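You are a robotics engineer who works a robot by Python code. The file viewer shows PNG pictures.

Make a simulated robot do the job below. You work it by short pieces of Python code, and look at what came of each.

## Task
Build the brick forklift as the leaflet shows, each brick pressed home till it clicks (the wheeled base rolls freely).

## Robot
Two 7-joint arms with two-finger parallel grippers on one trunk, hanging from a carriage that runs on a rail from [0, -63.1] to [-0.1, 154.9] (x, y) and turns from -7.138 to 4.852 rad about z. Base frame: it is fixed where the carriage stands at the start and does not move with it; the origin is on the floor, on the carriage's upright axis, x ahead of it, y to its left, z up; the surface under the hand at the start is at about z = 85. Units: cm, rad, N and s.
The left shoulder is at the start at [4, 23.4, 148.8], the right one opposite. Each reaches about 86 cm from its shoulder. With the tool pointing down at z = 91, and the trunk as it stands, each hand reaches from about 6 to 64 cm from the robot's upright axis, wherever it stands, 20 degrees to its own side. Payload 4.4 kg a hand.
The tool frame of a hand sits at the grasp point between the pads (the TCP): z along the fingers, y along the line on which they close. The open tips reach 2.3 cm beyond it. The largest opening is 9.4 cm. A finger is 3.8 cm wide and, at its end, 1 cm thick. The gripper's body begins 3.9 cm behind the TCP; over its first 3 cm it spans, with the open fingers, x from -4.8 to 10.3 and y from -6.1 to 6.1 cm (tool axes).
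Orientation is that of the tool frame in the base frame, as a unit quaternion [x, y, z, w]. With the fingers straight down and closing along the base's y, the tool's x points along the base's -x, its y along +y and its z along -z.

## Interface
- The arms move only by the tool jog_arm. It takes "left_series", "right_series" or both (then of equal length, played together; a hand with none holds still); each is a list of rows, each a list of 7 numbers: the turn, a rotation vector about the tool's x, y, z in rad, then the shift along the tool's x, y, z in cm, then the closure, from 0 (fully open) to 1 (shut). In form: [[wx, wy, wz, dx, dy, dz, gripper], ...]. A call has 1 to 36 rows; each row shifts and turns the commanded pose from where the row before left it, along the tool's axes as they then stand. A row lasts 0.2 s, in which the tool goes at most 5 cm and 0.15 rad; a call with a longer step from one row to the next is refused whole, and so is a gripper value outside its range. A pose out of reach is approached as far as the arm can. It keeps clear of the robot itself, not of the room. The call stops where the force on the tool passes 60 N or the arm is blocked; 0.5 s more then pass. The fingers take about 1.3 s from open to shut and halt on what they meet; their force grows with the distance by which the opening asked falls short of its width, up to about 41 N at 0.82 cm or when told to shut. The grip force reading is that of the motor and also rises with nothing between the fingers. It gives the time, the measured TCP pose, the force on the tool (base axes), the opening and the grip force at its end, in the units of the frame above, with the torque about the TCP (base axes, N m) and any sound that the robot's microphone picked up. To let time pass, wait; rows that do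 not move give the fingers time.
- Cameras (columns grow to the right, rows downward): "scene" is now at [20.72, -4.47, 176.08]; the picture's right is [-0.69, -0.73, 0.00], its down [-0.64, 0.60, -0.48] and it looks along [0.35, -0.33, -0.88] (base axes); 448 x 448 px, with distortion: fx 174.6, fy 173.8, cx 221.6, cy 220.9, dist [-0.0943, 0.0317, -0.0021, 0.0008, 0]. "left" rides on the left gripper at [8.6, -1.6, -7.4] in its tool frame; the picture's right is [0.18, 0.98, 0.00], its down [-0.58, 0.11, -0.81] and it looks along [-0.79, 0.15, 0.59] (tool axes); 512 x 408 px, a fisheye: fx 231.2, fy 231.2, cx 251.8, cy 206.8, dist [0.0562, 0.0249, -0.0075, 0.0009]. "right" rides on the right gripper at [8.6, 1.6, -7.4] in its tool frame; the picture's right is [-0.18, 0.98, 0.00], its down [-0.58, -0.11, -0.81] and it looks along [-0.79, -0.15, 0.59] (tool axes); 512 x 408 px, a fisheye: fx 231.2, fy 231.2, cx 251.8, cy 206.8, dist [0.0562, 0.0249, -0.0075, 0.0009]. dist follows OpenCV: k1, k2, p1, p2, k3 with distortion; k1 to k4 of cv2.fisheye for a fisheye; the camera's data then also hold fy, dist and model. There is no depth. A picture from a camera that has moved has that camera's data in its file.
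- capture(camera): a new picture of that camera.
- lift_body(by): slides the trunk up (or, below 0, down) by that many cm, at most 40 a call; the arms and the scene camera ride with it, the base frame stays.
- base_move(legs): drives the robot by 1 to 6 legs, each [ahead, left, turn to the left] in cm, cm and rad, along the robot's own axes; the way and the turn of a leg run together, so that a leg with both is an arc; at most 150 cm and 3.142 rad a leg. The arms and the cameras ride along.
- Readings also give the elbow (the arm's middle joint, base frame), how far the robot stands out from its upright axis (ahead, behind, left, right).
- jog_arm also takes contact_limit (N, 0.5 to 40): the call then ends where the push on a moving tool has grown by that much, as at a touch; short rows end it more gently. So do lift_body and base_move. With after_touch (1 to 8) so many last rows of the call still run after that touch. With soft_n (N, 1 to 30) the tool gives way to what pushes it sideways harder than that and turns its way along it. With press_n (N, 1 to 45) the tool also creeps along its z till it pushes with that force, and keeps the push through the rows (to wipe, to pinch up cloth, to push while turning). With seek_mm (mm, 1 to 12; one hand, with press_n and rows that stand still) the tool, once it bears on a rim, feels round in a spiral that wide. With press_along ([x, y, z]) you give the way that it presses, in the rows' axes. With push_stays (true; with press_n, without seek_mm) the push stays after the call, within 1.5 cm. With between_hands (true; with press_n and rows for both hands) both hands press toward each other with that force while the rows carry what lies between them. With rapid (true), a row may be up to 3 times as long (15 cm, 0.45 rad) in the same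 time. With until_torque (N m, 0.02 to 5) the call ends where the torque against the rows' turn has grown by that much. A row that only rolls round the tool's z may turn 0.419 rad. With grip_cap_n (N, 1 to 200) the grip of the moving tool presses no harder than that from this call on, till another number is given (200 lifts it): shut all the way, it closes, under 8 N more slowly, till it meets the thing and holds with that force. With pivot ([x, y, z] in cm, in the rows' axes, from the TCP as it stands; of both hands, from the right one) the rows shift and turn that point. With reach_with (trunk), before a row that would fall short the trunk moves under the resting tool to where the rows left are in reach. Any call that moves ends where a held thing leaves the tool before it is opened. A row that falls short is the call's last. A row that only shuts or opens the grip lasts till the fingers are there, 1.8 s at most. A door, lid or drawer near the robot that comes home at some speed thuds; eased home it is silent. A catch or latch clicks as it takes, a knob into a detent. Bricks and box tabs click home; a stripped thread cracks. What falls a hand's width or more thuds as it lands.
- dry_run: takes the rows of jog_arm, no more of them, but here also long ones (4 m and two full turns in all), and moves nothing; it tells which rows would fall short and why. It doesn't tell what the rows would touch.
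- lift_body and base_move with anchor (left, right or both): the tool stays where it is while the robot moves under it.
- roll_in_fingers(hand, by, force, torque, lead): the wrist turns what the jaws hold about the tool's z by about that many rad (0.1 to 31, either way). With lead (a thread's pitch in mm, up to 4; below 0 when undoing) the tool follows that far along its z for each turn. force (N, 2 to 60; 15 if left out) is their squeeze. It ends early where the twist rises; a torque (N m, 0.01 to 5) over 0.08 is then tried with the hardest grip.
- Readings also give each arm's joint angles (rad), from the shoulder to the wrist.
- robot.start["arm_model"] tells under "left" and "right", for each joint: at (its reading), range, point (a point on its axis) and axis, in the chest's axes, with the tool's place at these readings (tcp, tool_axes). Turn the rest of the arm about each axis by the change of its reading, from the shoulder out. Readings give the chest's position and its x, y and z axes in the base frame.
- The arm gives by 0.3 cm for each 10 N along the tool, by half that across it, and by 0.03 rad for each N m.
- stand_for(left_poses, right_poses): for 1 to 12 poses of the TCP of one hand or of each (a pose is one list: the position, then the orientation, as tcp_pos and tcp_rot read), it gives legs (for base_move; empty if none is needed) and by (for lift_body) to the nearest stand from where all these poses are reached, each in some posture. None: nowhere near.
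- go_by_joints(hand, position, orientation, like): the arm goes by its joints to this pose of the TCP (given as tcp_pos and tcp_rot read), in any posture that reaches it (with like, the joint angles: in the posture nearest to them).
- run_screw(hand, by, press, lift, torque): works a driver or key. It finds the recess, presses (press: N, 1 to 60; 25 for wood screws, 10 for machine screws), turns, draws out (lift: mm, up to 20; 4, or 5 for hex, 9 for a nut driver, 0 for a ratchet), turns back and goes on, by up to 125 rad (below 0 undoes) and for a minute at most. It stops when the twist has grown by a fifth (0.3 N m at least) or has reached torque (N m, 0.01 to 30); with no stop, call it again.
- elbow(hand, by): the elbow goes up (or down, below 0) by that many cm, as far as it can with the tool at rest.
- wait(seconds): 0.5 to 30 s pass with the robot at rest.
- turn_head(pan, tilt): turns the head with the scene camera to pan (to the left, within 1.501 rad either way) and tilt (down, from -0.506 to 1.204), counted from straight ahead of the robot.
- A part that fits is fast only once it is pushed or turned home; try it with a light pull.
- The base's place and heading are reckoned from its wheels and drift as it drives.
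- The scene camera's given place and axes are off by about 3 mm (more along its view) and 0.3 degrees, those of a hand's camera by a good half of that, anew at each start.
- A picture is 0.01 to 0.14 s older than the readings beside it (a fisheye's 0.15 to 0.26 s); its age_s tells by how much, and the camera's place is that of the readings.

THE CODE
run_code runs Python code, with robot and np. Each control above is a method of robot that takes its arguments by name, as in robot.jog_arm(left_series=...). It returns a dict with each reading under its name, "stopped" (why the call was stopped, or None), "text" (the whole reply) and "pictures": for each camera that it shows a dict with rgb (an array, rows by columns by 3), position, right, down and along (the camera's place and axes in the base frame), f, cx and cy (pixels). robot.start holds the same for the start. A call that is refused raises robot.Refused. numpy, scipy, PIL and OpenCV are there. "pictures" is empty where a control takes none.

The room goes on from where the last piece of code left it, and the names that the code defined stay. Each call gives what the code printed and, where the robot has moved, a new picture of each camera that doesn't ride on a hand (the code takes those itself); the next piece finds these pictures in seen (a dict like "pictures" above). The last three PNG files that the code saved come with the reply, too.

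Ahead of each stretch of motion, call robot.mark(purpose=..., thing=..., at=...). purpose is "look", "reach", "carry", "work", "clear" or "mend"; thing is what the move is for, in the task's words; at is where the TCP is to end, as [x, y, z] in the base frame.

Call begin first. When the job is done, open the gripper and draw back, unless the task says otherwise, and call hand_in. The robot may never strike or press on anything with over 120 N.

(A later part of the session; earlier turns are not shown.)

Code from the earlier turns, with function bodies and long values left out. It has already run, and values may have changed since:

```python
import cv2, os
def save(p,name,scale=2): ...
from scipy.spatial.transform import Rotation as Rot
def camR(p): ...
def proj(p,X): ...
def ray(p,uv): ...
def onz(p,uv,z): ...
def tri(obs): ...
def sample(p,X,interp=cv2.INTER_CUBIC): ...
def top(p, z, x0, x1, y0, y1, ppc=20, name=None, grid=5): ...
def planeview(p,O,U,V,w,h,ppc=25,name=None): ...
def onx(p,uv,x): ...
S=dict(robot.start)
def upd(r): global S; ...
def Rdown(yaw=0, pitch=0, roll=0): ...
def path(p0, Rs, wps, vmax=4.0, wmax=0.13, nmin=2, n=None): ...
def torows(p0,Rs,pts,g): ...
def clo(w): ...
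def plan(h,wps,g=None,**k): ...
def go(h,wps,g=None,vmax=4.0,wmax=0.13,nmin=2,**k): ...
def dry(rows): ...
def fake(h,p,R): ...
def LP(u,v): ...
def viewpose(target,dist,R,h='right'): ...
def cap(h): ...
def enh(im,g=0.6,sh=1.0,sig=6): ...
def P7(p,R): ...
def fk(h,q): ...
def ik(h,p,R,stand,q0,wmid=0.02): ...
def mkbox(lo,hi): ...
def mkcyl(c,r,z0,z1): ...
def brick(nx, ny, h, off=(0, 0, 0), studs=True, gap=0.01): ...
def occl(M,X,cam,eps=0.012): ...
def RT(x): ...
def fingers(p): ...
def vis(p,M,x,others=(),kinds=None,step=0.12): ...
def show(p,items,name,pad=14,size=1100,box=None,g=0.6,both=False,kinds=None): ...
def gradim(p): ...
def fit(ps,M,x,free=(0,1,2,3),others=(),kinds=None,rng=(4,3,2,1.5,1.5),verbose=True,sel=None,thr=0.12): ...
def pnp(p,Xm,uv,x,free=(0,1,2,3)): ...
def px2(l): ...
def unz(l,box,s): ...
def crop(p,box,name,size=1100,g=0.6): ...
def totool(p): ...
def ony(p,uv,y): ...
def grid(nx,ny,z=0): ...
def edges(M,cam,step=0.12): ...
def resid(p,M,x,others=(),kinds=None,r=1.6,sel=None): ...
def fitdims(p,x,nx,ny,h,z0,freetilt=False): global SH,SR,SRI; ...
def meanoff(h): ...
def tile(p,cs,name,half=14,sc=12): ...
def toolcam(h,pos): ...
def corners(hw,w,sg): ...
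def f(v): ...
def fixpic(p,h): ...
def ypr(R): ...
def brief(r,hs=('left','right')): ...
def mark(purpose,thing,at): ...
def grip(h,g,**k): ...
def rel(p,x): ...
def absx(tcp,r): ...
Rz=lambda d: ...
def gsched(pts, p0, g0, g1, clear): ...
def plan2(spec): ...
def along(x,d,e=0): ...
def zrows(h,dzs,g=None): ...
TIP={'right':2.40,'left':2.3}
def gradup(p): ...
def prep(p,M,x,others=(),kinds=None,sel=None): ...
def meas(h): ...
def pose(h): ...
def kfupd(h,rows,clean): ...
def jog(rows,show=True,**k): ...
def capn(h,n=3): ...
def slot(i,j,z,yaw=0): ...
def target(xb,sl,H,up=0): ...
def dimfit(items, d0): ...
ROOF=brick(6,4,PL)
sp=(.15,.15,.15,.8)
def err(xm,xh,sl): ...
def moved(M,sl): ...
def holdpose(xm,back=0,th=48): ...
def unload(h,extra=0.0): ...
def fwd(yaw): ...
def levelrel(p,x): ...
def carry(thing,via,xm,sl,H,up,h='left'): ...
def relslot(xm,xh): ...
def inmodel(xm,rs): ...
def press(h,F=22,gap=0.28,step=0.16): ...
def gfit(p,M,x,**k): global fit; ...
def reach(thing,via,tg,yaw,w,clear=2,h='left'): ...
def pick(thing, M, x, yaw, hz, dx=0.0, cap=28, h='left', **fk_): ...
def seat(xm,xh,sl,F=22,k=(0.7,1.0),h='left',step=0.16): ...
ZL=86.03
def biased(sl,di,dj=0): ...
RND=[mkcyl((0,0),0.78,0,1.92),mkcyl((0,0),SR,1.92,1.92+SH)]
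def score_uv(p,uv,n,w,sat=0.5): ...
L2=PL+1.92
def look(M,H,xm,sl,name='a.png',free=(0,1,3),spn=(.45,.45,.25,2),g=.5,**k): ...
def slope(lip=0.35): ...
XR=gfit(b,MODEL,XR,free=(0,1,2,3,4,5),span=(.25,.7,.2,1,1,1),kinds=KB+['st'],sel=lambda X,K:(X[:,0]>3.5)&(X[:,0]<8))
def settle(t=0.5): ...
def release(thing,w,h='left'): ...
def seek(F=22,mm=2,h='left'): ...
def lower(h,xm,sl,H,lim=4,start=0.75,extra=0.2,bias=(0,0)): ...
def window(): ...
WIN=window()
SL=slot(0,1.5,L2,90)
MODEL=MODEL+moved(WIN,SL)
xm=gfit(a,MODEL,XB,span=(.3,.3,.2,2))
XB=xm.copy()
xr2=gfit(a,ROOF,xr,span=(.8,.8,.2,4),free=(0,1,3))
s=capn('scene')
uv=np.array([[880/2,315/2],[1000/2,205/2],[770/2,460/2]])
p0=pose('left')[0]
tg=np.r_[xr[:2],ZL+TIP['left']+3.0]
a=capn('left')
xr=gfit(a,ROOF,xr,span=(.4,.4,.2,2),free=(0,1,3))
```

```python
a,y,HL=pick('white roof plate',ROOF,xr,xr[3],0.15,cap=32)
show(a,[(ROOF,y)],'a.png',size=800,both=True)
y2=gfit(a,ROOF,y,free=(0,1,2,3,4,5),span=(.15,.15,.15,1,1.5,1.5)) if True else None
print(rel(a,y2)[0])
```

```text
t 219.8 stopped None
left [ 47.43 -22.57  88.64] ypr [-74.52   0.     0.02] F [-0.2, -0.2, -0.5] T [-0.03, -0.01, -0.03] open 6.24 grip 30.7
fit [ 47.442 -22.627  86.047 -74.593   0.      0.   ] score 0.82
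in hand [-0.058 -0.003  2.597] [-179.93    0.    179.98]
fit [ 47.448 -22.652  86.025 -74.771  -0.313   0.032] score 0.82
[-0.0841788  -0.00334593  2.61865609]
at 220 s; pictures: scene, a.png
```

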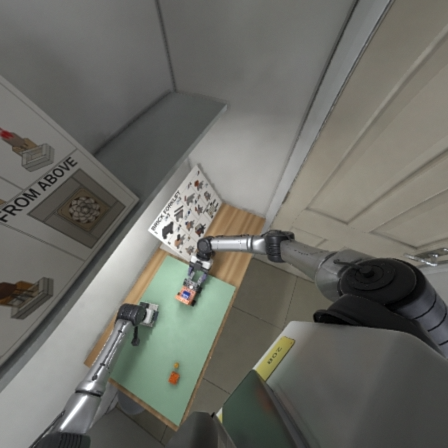

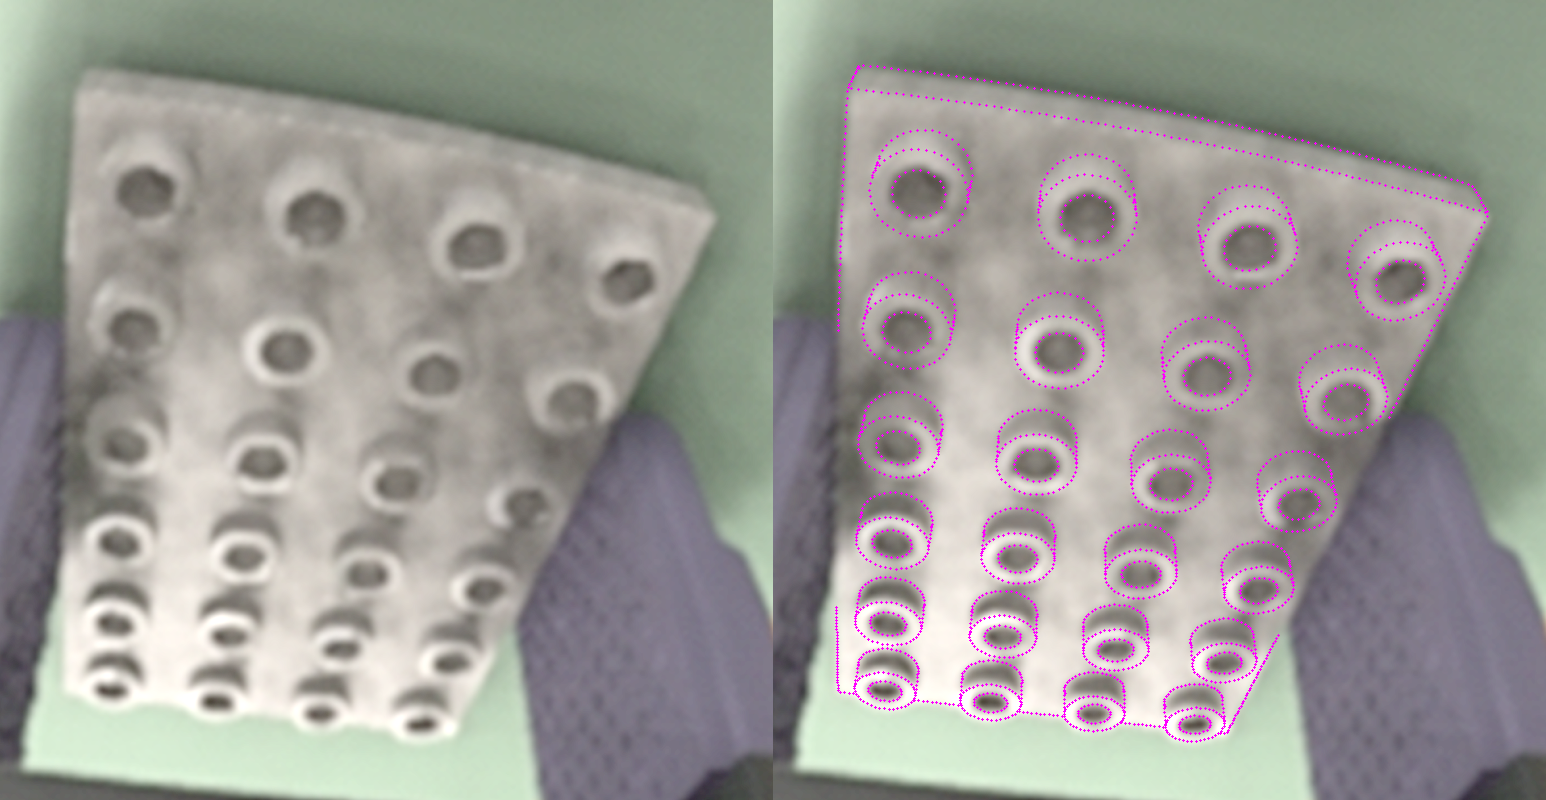

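```python
SL=slot(2.5,1.5,L2+3.84,0)
print(target(XB,SL,HL,1.1)[0], target(XB,SL,HL,1.1)[1].as_euler('ZYX',degrees=True))
p0=pose('left')[0]
r=carry('white roof plate',[(p0+[0,0,2.0],0),((45.8,-24.6,95.5),0.25),((42.5,-29,99.8),0.6),((37.2,-36.3,100.9),0.95)],XB,SL,HL,1.1)
a,xm,xh=look(ROOF,HL,XB,SL,'a.png',free=(0,1,3),spn=(.3,.3,.2,1.5))
save(a,'b.png')
b=capn('right'); save(b,'c.png')
```

```text
[ 34.72076397 -39.44906363  99.34674809] [ 90.33758166  -0.00208937 179.98094931]
t 222.6 stopped None
left [ 34.62 -39.53  99.35] ypr [-89.37   0.02   0.18] F [0.0, 0.3, -0.2] T [0.02, 0.03, -0.01] open 6.24 grip 31.5
fit [ 34.62  -39.584  96.749 -89.606   0.023   0.159] score 1.02
in hand [-0.06  -0.004  2.597]
fit [ 34.64  -39.504  89.266 -90.542   0.      0.   ] score 0.78
piece off its slot (i,j,up) [ 0.081 -0.019  1.082] ypr [0.94 0.02 0.16]
at 223 s; pictures: scene, a.png, b.png, c.png
```

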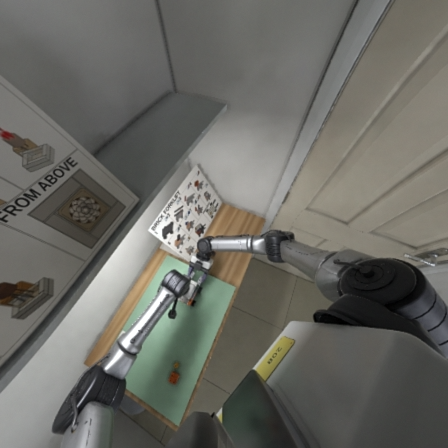

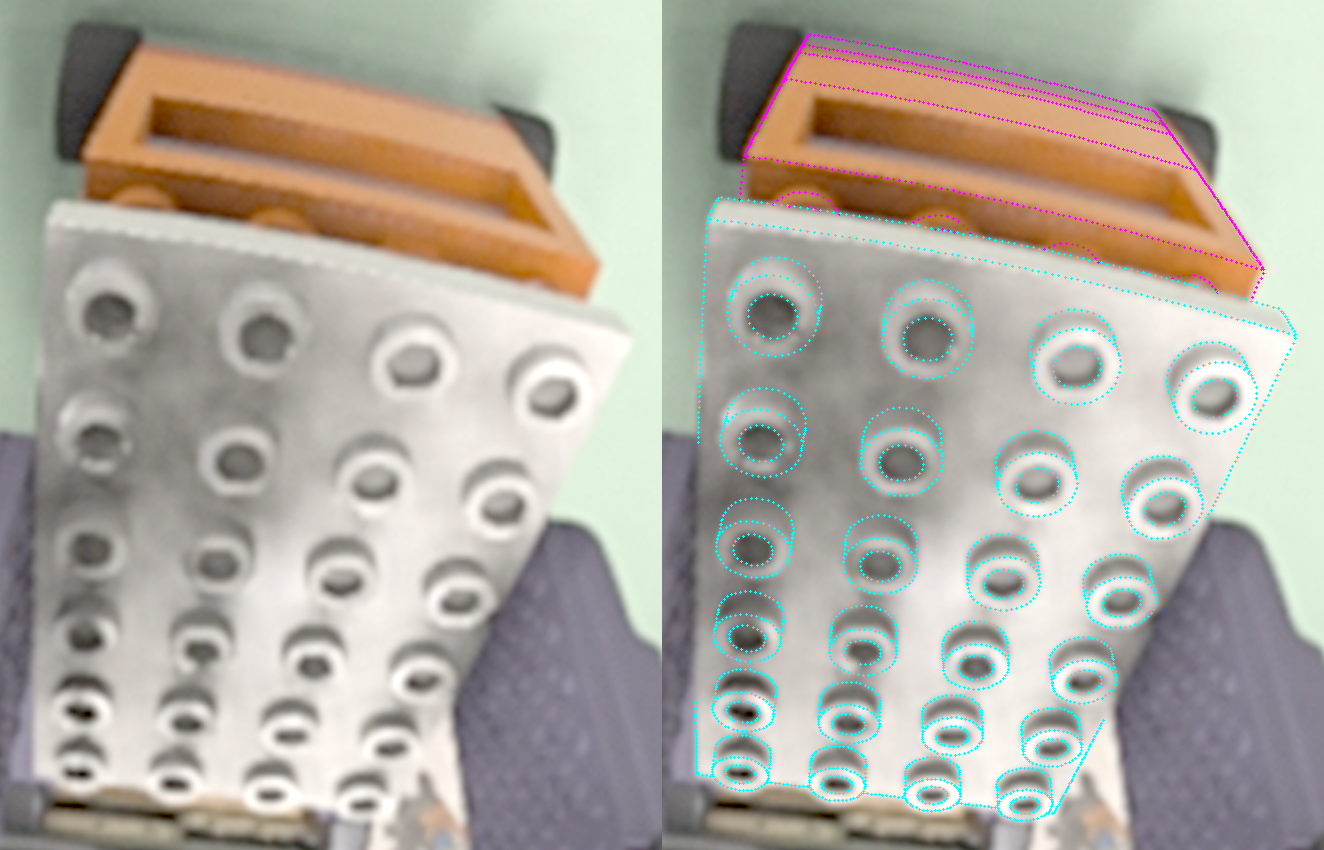

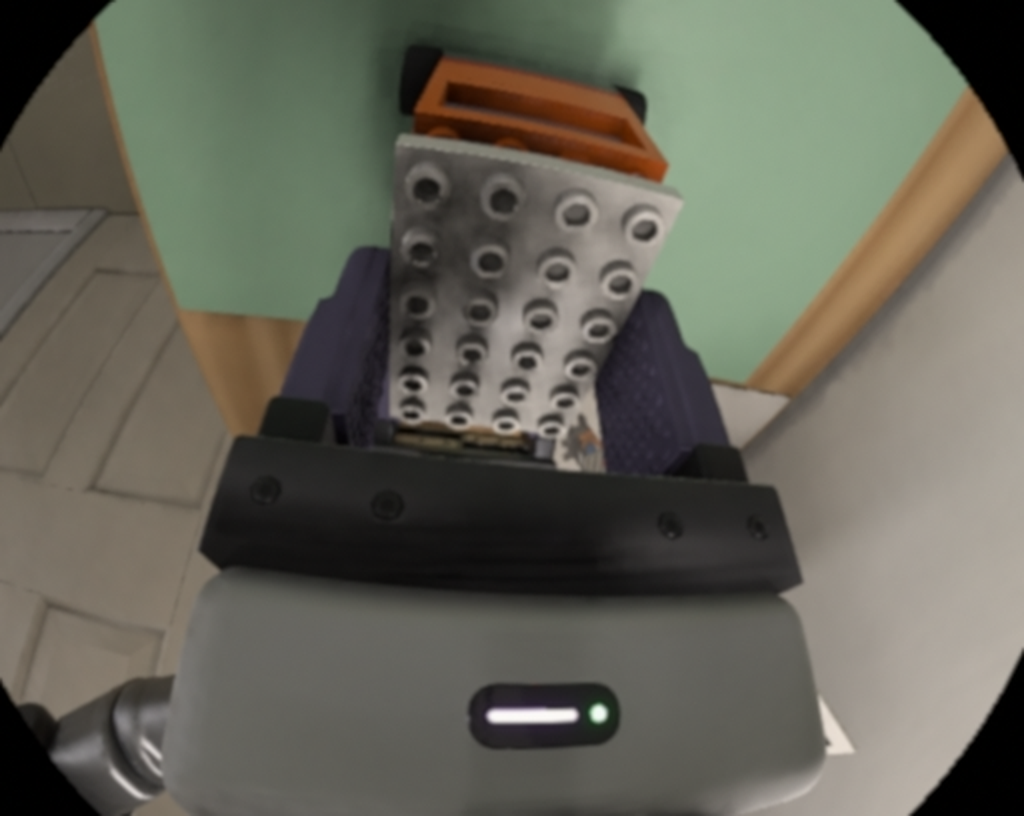

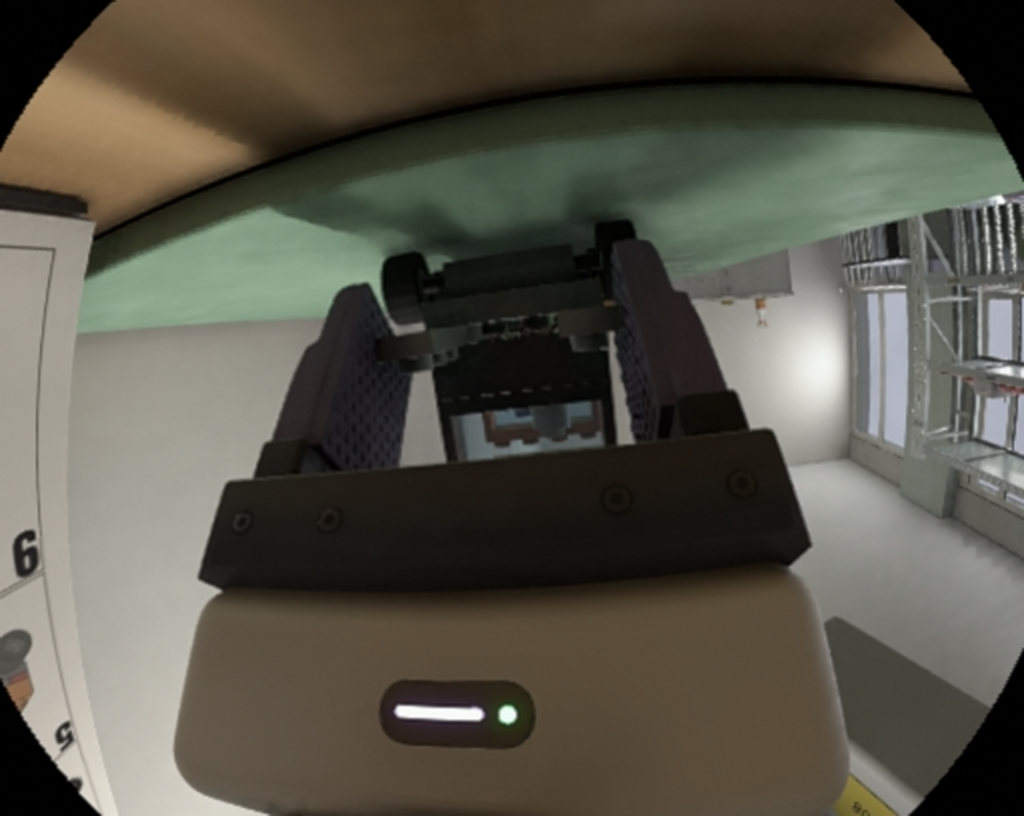

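```python
def edge_line(p,A,B,z,srch=2.5,n=40,ch=None):
    P=np.linspace(A,B,n); uv=proj(p,P); t=np.gradient(uv,axis=0); t/=np.linalg.norm(t,axis=1)[:,None]; nn=np.c_[-t[:,1],t[:,0]]
    s=np.linspace(-srch,srch,int(srch*20)+1); im=cv2.GaussianBlur(p['rgb'].astype(np.float32),(0,0),0.5)
    Q=uv[:,None]+nn[:,None]*s[None,:,None]
    V=cv2.remap(im,Q[...,0].astype(np.float32),Q[...,1].astype(np.float32),cv2.INTER_CUBIC)
    from scipy.ndimage import gaussian_filter1d
    g=np.linalg.norm(gaussian_filter1d(V,4,axis=1,order=1),axis=2)
    k=g.argmax(1); e=uv+nn*s[k][:,None]; W=onz(p,e,z)
    return W,s[k]
def yawof(W):
    c=W.mean(0); u,s_,vt=np.linalg.svd(W[:,:2]-c[:2]); d=vt[0]; 
    if d[0]<0: d=-d
    res=(W[:,:2]-c[:2])@vt[1]; m=np.abs(res)<2*res.std()
    c=W[m].mean(0); u,s_,vt=np.linalg.svd(W[m,:2]-c[:2]); d=vt[0]
    if d[0]<0: d=-d
    return np.degrees(np.arctan2(d[1],d[0]))-90,c,res.std()
for k in range(2):
    a=capn('left',5)
    t,R=RT(xm); t2,R2=RT(xh)
    for nm,(T,RR,z) in {'win top':(t,R,6.4),'deck top':(t,R,0.0),'plate bot':(t2,R2,0),'plate top':(t2,R2,0.64)}.items():
        A=T+RR.apply([-4.79,-2.95,z]); B=T+RR.apply([-4.79,2.95,z])
        W,s_=edge_line(a,A,B,A[2],srch=1.5); yw,c,sd=yawof(W); print(nm,round(yw,2),np.round(c,3),round(sd,3),np.round(s_[::5],1))
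    x1=gfit(a,MODEL,XB,others=[(ROOF,xh)],span=(.3,.3,.2,1.5)); x2=gfit(a,ROOF,xh,span=sp)
print(pose('left')[1].as_euler('ZYX',degrees=True), Rot.from_quat(S['left_tcp_rot']).as_euler('ZYX',degrees=True), S['left_tcp_pos'])
b=capn('right'); print(XR); xq=gfit(b,MODEL,XB,span=(.5,.5,.3,2))
```

```text
win top -90.04 [ 34.644 -34.694  95.666] 0.006 [ 0.   0.2 -0.2 -0.3 -0.5 -0.5 -0.8 -0.7]
deck top -90.5 [ 34.699 -34.749  89.266] 0.012 [0.6 0.7 0.6 0.5 0.4 0.7 0.3 0.5]
plate bot -89.56 [ 34.459 -34.817  96.742] 0.007 [0.7 0.6 0.3 0.5 0.3 0.5 0.3 0.4]
plate top -89.33 [ 34.546 -34.825  97.382] 0.015 [0.9 0.9 0.8 0.8 0.8 0.1 0.3 0.2]
fit [ 34.643 -39.512  89.245 -90.487   0.      0.   ] score 0.78
fit [ 34.623 -39.595  96.74  -89.486   0.023   0.159] score 1.02
win top -90.08 [ 34.702 -34.693  95.666] 0.007 [-0.1  0.3 -0.2 -0.4 -0.4 -0.5 -0.8 -0.8]
deck top -90.47 [ 34.621 -34.746  89.266] 0.011 [0.5 0.7 0.6 0.5 0.3 0.5 0.3 0.5]
plate bot -89.55 [ 34.514 -34.816  96.742] 0.008 [0.7 0.6 0.3 0.5 0.2 0.4 0.3 0.4]
plate top -89.32 [ 34.546 -34.825  97.382] 0.014 [0.9 0.9 0.8 0.8 0.8 0.2 0.3 0.3]
fit [ 34.639 -39.505  89.258 -90.533   0.      0.   ] score 0.78
fit [ 34.622 -39.593  96.741 -89.497   0.023   0.159] score 1.02
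[ 90.63321685  -0.02448059 179.82195048] [ 90.64831744   0.00091698 179.83792388] [34.71, -39.68, 99.31]
[ 35.12575903 -39.1545101   89.14348797 -90.67379393  -1.15430077   0.15140717]
fit [ 35.152 -38.98   89.215 -90.222   0.      0.   ] score 0.81
at 223 s; pictures: none, as the robot has not moved
```

```python
xm=np.array([34.68,-39.50,89.26,-90.05,0,0]); xh[3]=-89.53; xh[1]=-39.595
HL=rel(a,xh)
mark('work','white roof plate',target(xm,SL,HL,0)[0])
r=lower('left',xm,SL,HL,start=0.68,bias=(0.04,0)); settle()
XM0=xm.copy()
a,xm,xh=look(ROOF,HL,xm,SL,'a.png',free=(0,1,3),spn=(.3,.3,.2,1.5))
err(XM0,xh,SL)
```

```text
t 225.2 stopped stopped in row 8 (left hand): the force on the tool changed by as much as was asked; the commanded pose now lies on the row's line, as far along as the tool got
left [ 34.84 -39.41  98.58] ypr [-89.88   0.2    0.04] F [0.3, 0.1, 0.8] T [-0.03, 0.02, -0.04] open 6.24 grip 30.9
  >> stopped in row 8 (left hand) the force on the tool changed by as much as was asked; the commanded pose now lies on the row's line, as far along as the tool got
fit [ 34.838 -39.456  95.983 -90.115   0.193   0.023] score 1.02
in hand [-0.059 -0.004  2.597]
fit [ 34.764 -39.414  89.731 -90.03    0.      0.   ] score 0.95
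piece off its slot (i,j,up) [ 0.042  0.074 -0.148] ypr [-0.08  0.19  0.02]
piece off its slot (i,j,up) [-0.044  0.158  0.323] ypr [-0.06  0.19  0.02]
at 226 s; pictures: scene, a.png
```

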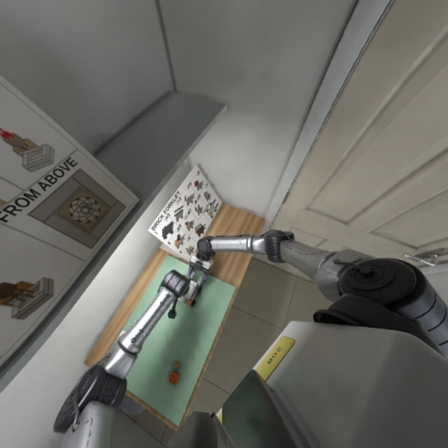

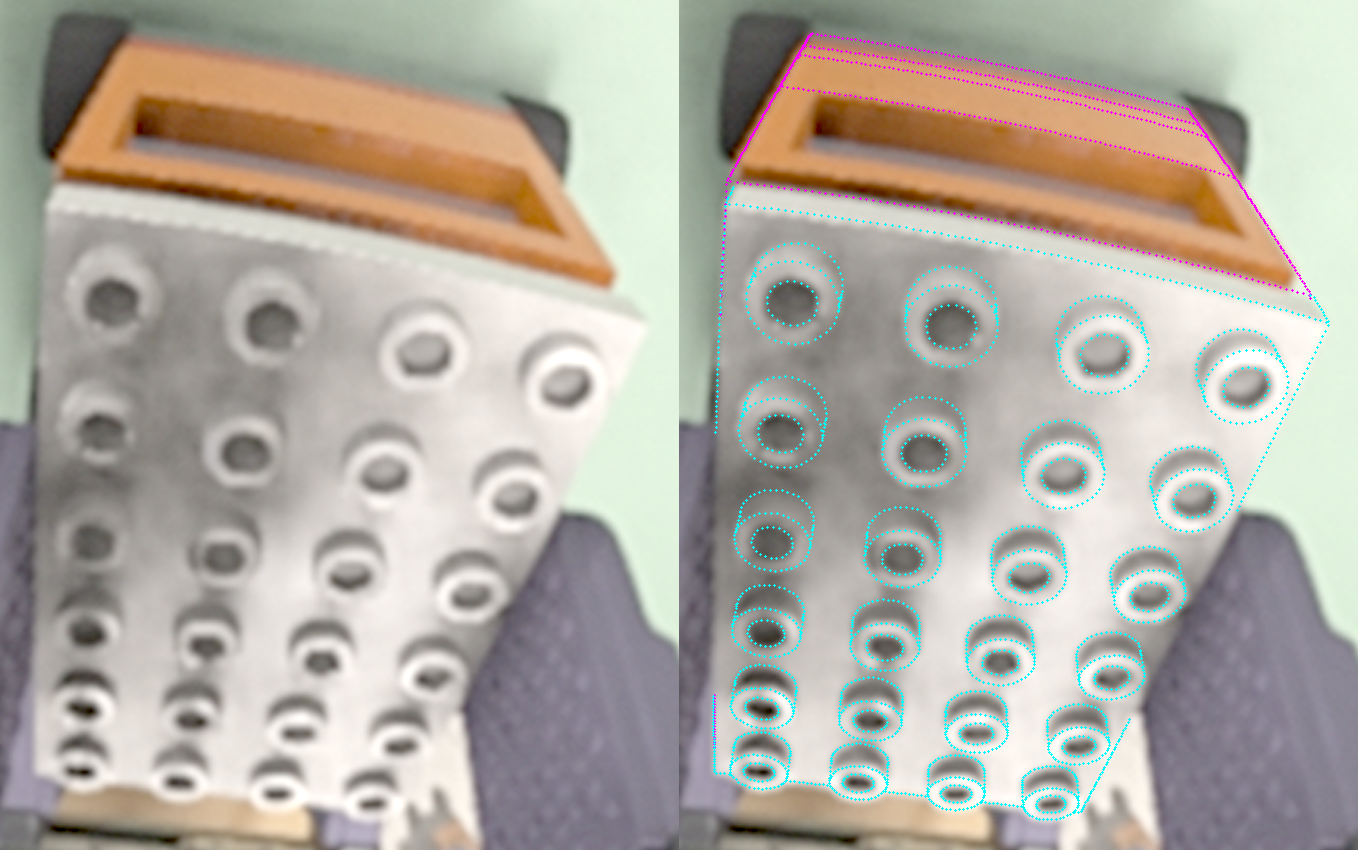

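```python
from scipy.optimize import minimize
X,n,w=prep(a,MODEL,XM0,[(ROOF,xh)],None,None)
def sc(v,z=89.26):
    x=np.array([v[0],v[1],z,v[2],0,0]); t,R=RT(x); return -score_uv(a,proj(a,R.apply(X)+t),n,w)[0]
for z in (89.2,89.26,89.32):
    best=min((minimize(sc,[34.7+dx,-39.45+dy,-90],args=(z,),method='Nelder-Mead',options=dict(initial_simplex=np.array([34.7+dx,-39.45+dy,-90])+np.vstack([np.zeros(3),np.diag([.05,.05,.4])]))) for dx in (0,.1) for dy in(0,.06)),key=lambda o:o.fun)
    print(z,best.x,best.fun)
    if z==89.26: xm=np.array([best.x[0],best.x[1],z,best.x[2],0,0])
err(xm,xh,SL)
show(a,[(MODEL,xm),(ROOF,xh)],'a.png',size=1400,box=(190,15,350,115),both=True,g=.6)
print(S['left_tcp_pos'])
```

```text
89.2 [ 34.72568825 -39.4118744  -89.86490782] -0.7714766956499032
89.26 [ 34.72436237 -39.39446491 -89.94647644] -0.7768036953114723
89.32 [ 34.72337857 -39.37612811 -90.00504169] -0.778236394362452
piece off its slot (i,j,up) [0.062 0.114 0.323] ypr [-0.17  0.19  0.02]
[35.0, -39.53, 98.61]
at 226 s; pictures: a.png
```

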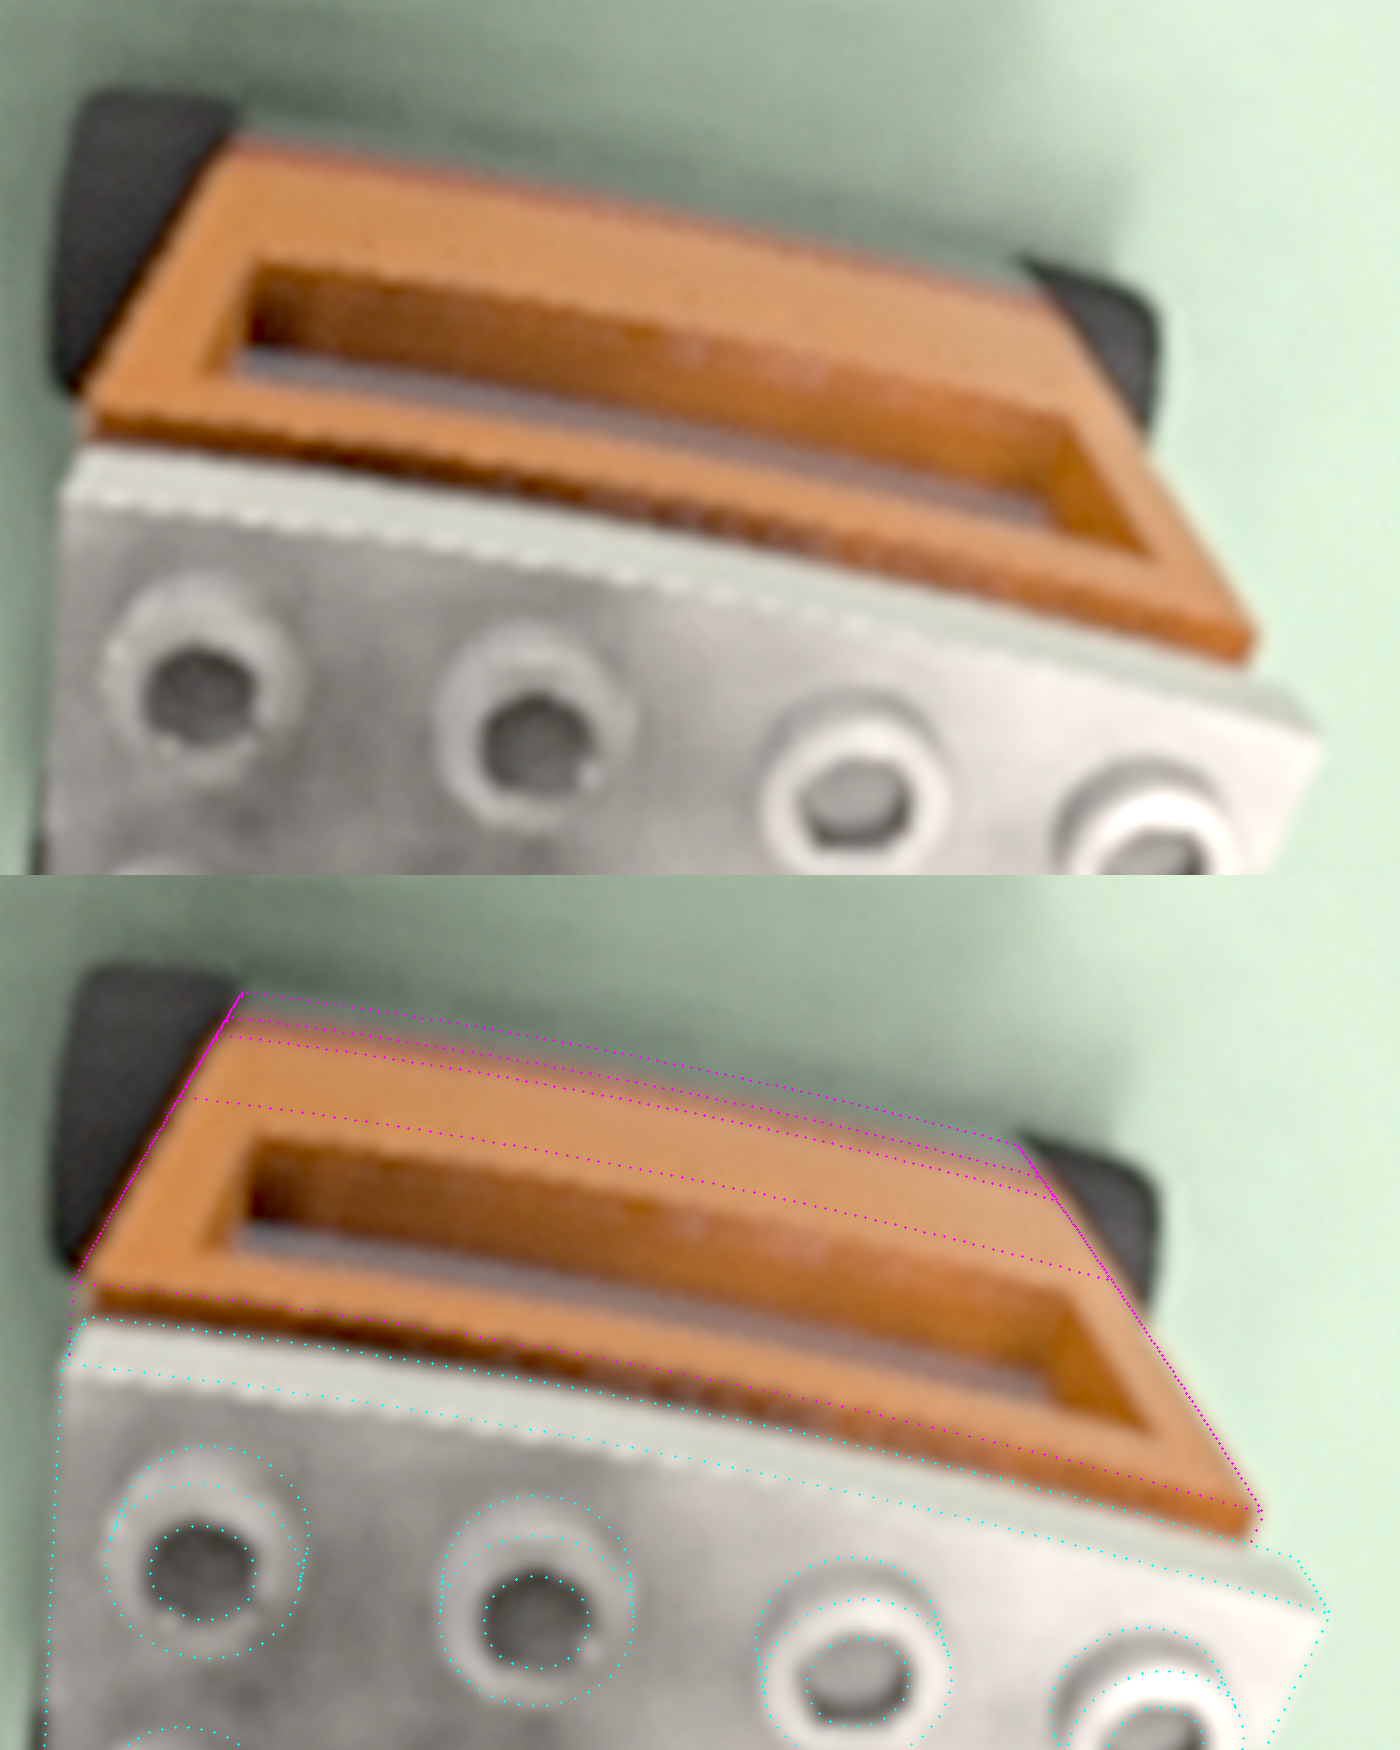

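```python
r=seat(xm,xh,SL,24,k=(0.3,0.8))
print(r.get('heard'))
a=capn('left'); xh2=gfit(a,ROOF,absx(a['tcp'],HL),free=(0,1,2,3,4,5),span=(.15,.15,.2,1,1.5,1.5)); print(rel(a,xh2)[0])
err(xm,xh2,SL)
show(a,[(MODEL,xm),(ROOF,xh2)],'a.png',size=1000,box=(180,10,360,230),both=True,g=.6)
```

```text
piece off its slot (i,j,up) [0.062 0.114 0.323] ypr [-0.17  0.19  0.02]
t 227.6 stopped None
left [ 34.72 -39.71  98.51] ypr [-89.71  -0.04  -0.04] F [-3.2, 1.7, 22.4] T [0.1, 0.04, 0.09] open 6.24 grip 30.9
right F [-0.4, -2.7, 0.9] 6.28
None
fit [ 34.73  -39.807  95.885 -89.798  -0.165   0.144] score 1.02
[-0.091996    0.00757193  2.62671981]
piece off its slot (i,j,up) [0.413 0.005 0.225] ypr [ 0.15 -0.17  0.14]
at 228 s; pictures: scene, a.png
```

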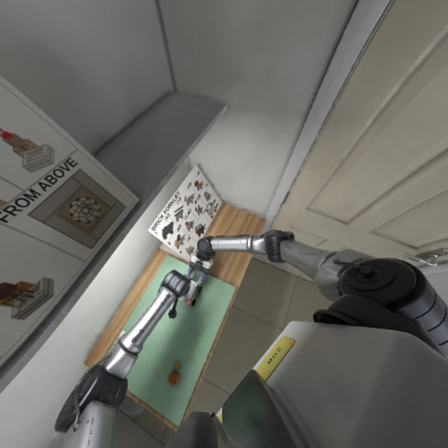

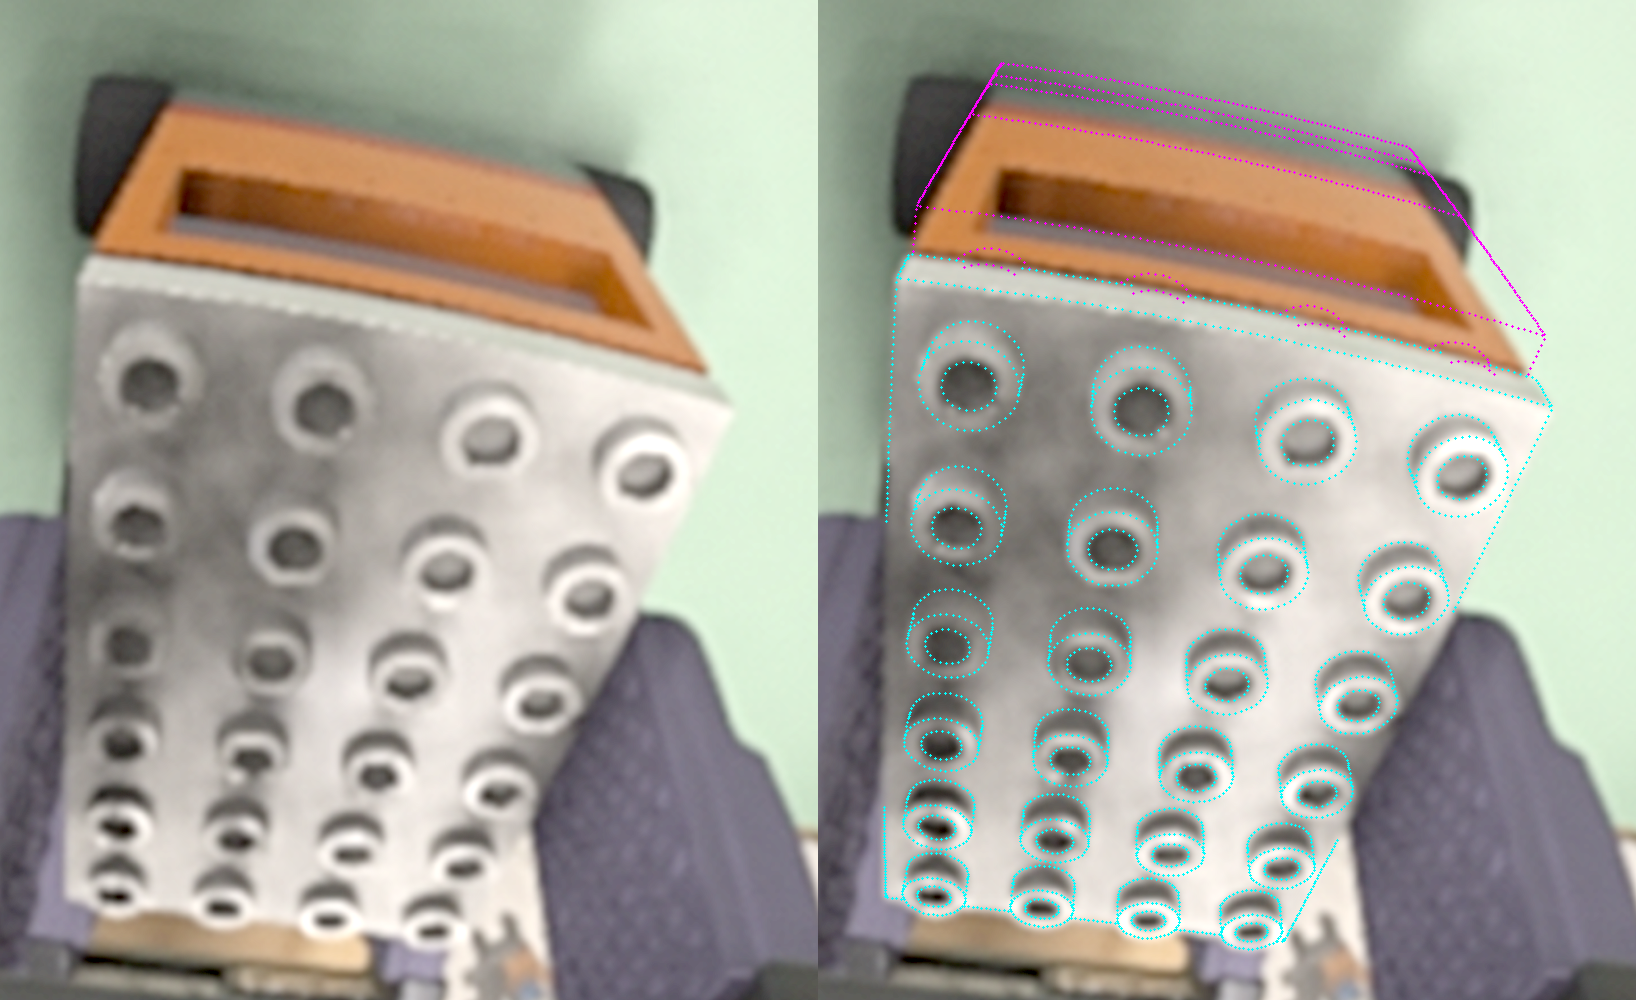

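```python
def fitm(a,x0,others,zs=(89.2,89.26)):
    X,n,w=prep(a,MODEL,x0,others,None,None)
    def sc(v,z):
        x=np.array([v[0],v[1],z,v[2],0,0]); t,R=RT(x); return -score_uv(a,proj(a,R.apply(X)+t),n,w)[0]
    out=[]
    for z in zs:
        best=min((minimize(sc,[x0[0]+dx,x0[1]+dy,x0[3]],args=(z,),method='Nelder-Mead',options=dict(initial_simplex=np.array([x0[0]+dx,x0[1]+dy,x0[3]])+np.vstack([np.zeros(3),np.diag([.05,.05,.4])]))) for dx in (-.05,.05) for dy in(-.08,0,.08)),key=lambda o:o.fun)
        print(z,np.round(best.x,3),round(best.fun,3)); out.append(np.array([best.x[0],best.x[1],z,best.x[2],0,0]))
    return out
a=capn('left',6)
o=fitm(a,np.array([34.72,-39.8,89.26,-89.9,0,0]),[(ROOF,xh2)],zs=(89.1,89.18,89.26))
for x in o: err(x,xh2,SL)
show(a,[(MODEL,o[1]),(ROOF,xh2)],'a.png',size=1400,box=(185,15,350,115),both=True,g=.6)
b=capn('right',5); crop(b,(190,100,330,240),'b.png',size=1000,g=.45)
s=capn('scene',5); crop(s,(165,255,225,315),'c.png',size=900,g=.7)
print(S['left_wrist_force'],S['left_torque'],S['left_tcp_pos'])
```

```text
89.1 [ 34.602 -39.994 -90.07 ] -0.829
89.18 [ 34.747 -39.944 -89.346] -0.823
89.26 [ 34.739 -39.914 -89.411] -0.832
piece off its slot (i,j,up) [-0.186  0.127  0.385] ypr [ 0.27 -0.17  0.14]
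piece off its slot (i,j,up) [-0.137 -0.016  0.305] ypr [-0.45 -0.17  0.14]
piece off its slot (i,j,up) [-0.106 -0.008  0.225] ypr [-0.39 -0.17  0.14]
[-3.3, 0.9, 22.2] [0.1, 0.1, 0.09] [34.9, -39.78, 98.49]
at 228 s; pictures: a.png, b.png, c.png
```

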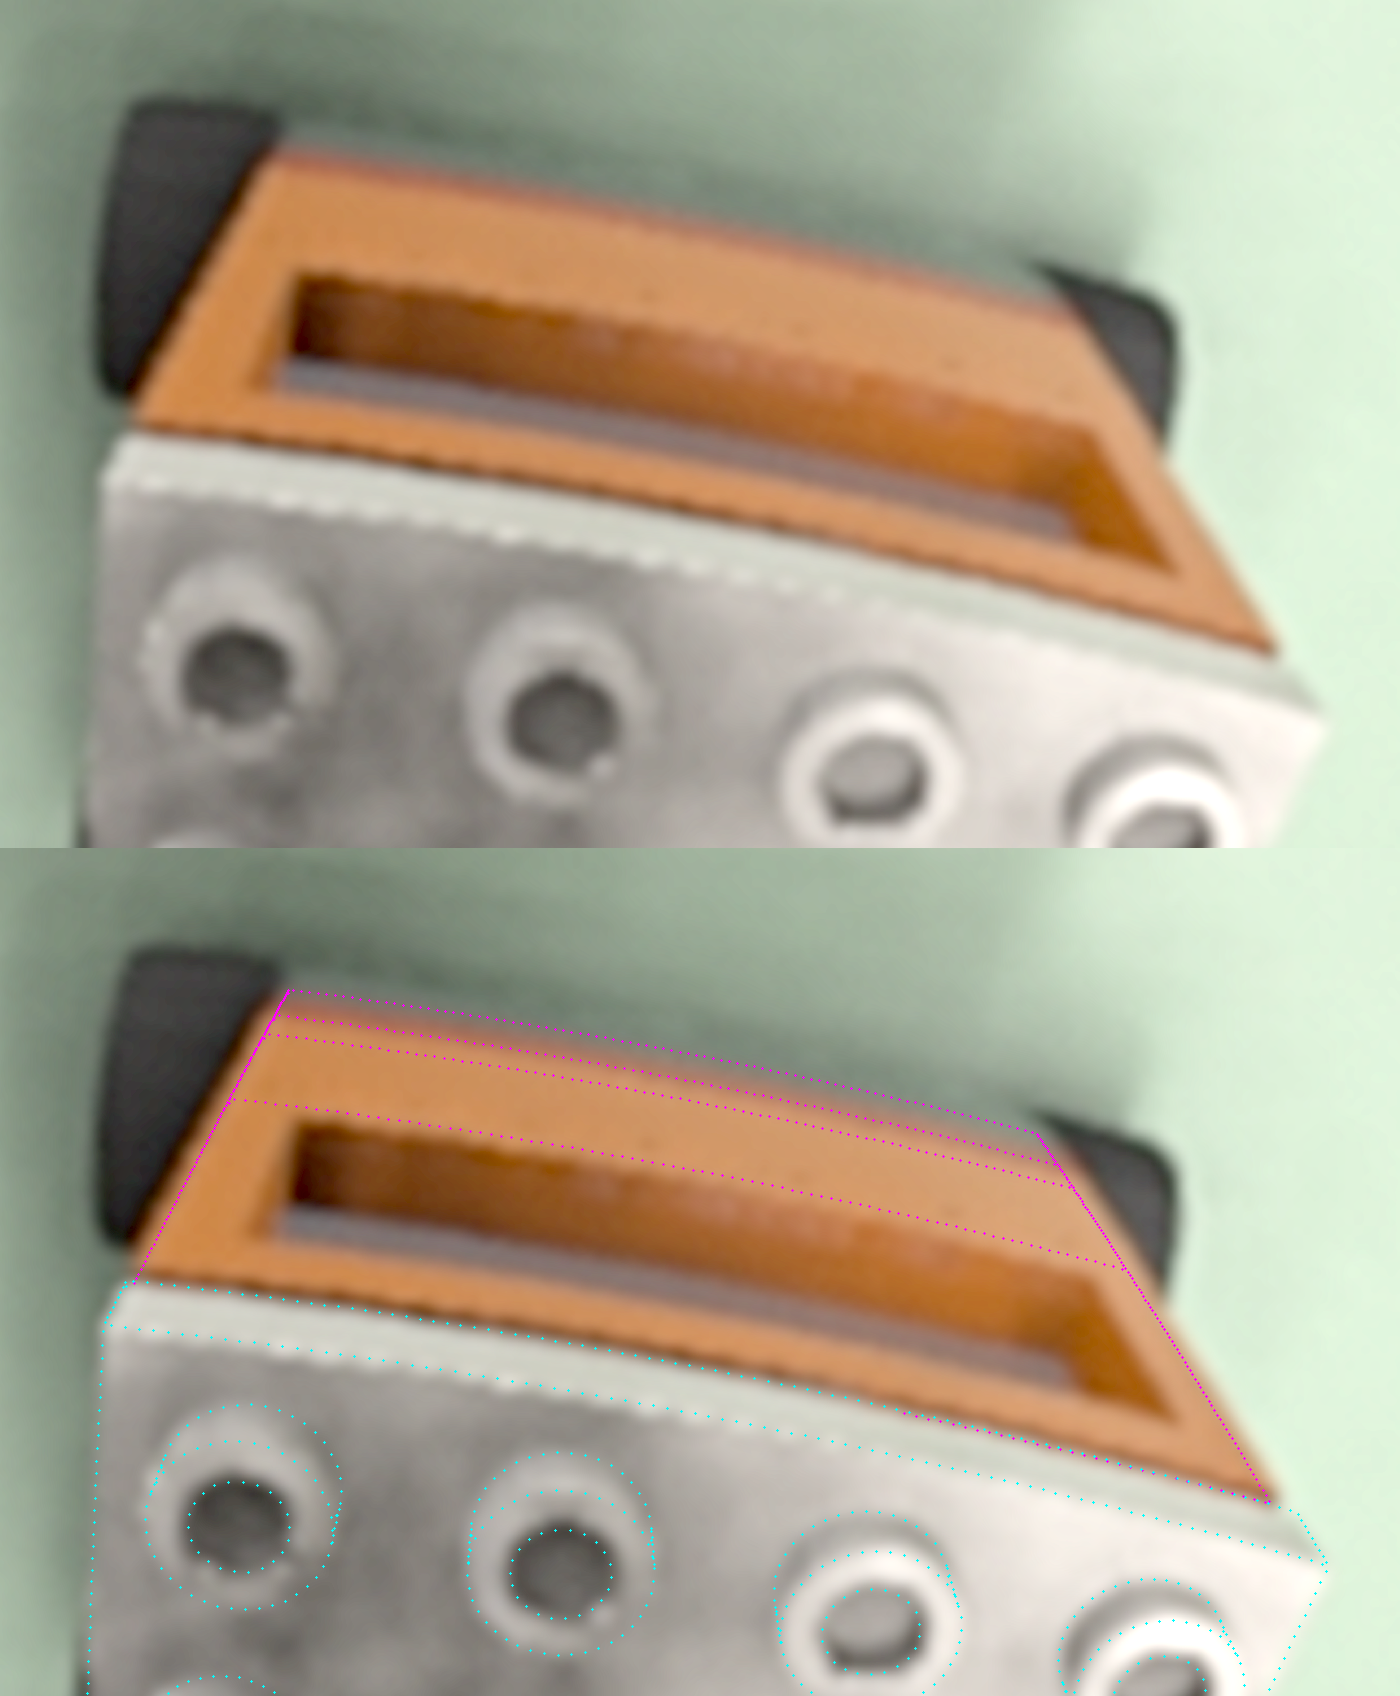

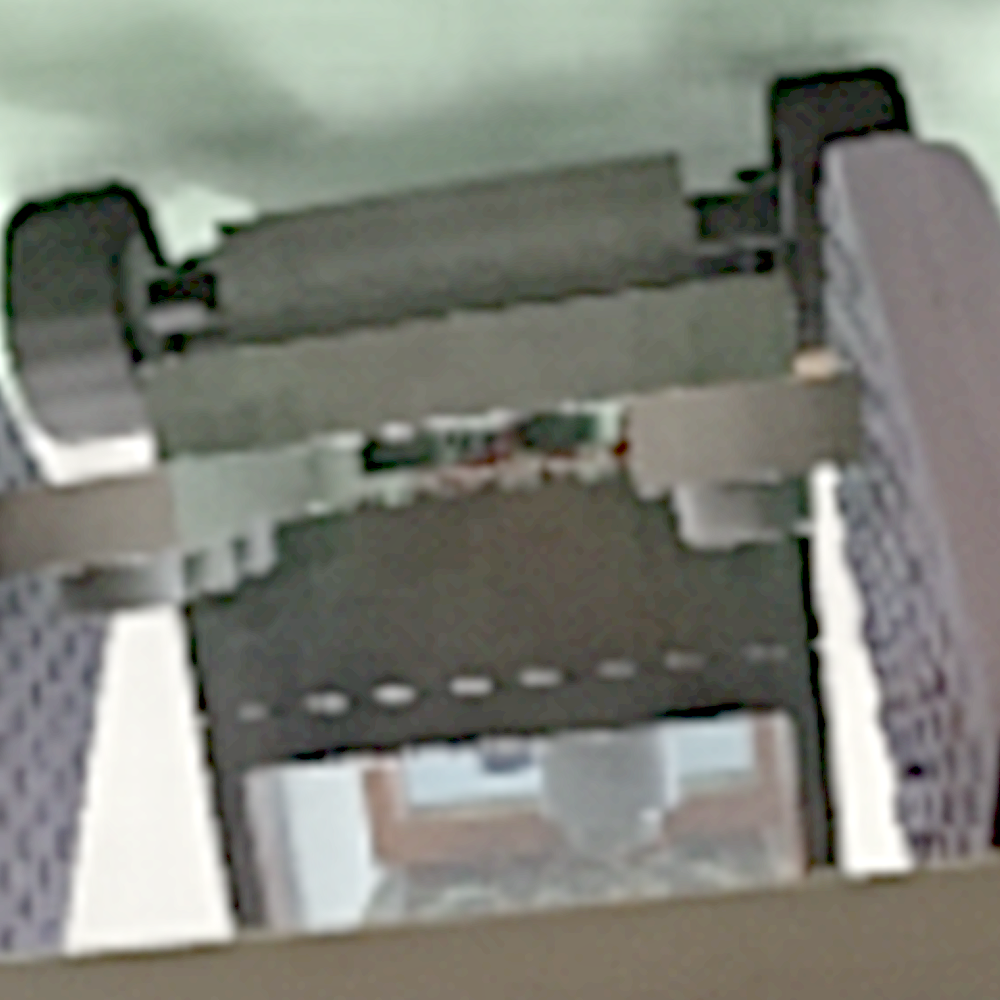

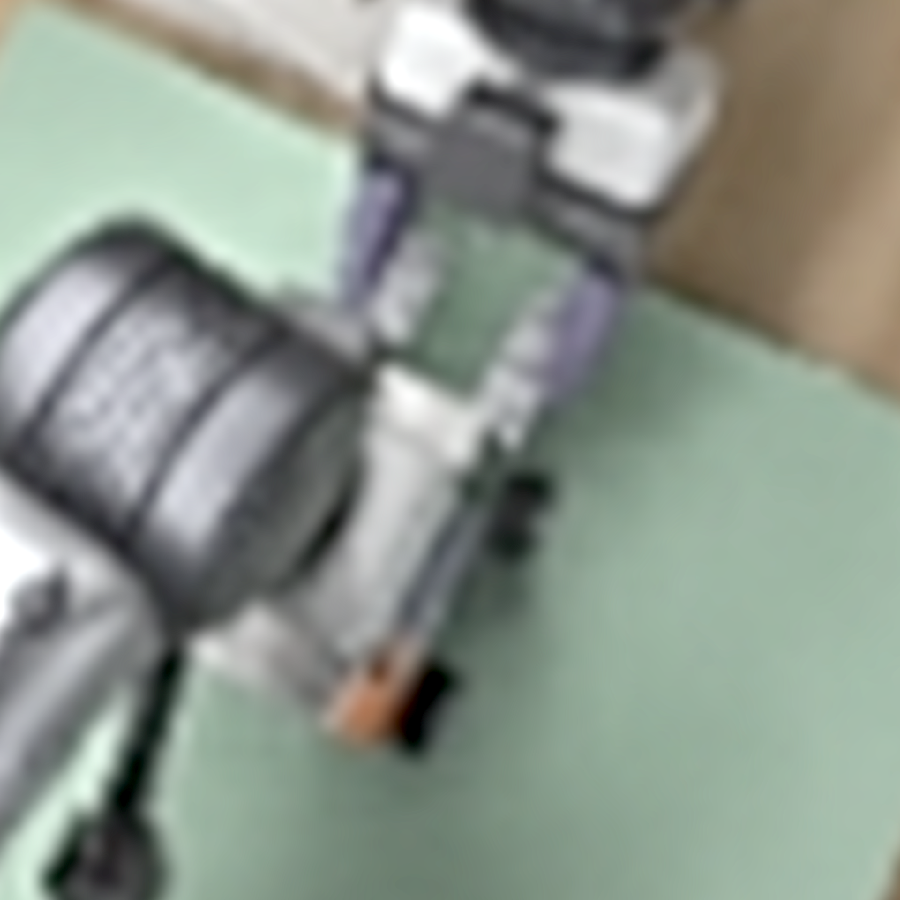

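```python
r=jog({'left':zrows('left',[0.12]*4)},contact_limit=16,grip_cap_n=40); print(r.get('heard'),'right F',S['right_wrist_force']); settle()
a=capn('left'); xh3=gfit(a,ROOF,absx(a['tcp'],HL),free=(0,1,2,3,4,5),span=(.15,.15,.2,1,1.5,1.5)); print(rel(a,xh3)[0])
crop(a,(185,15,350,115),'a.png',size=1400,g=.6)
b=capn('right',5); crop(b,(190,100,330,240),'b.png',size=800,g=.45)
```

```text
t 229.1 stopped None
left [ 34.71 -39.69  98.14] ypr [-89.76  -0.13  -0.09] F [-3.6, 2.7, 27.6] T [0.24, 0.06, 0.34] open 6.27 grip 40.5
None right F [-1.1, -3.0, -1.1]
fit [ 34.712 -39.788  95.511 -89.93   -0.297   0.036] score 1.01
[-0.090611    0.00682003  2.62607859]
at 230 s; pictures: scene, a.png, b.png
```

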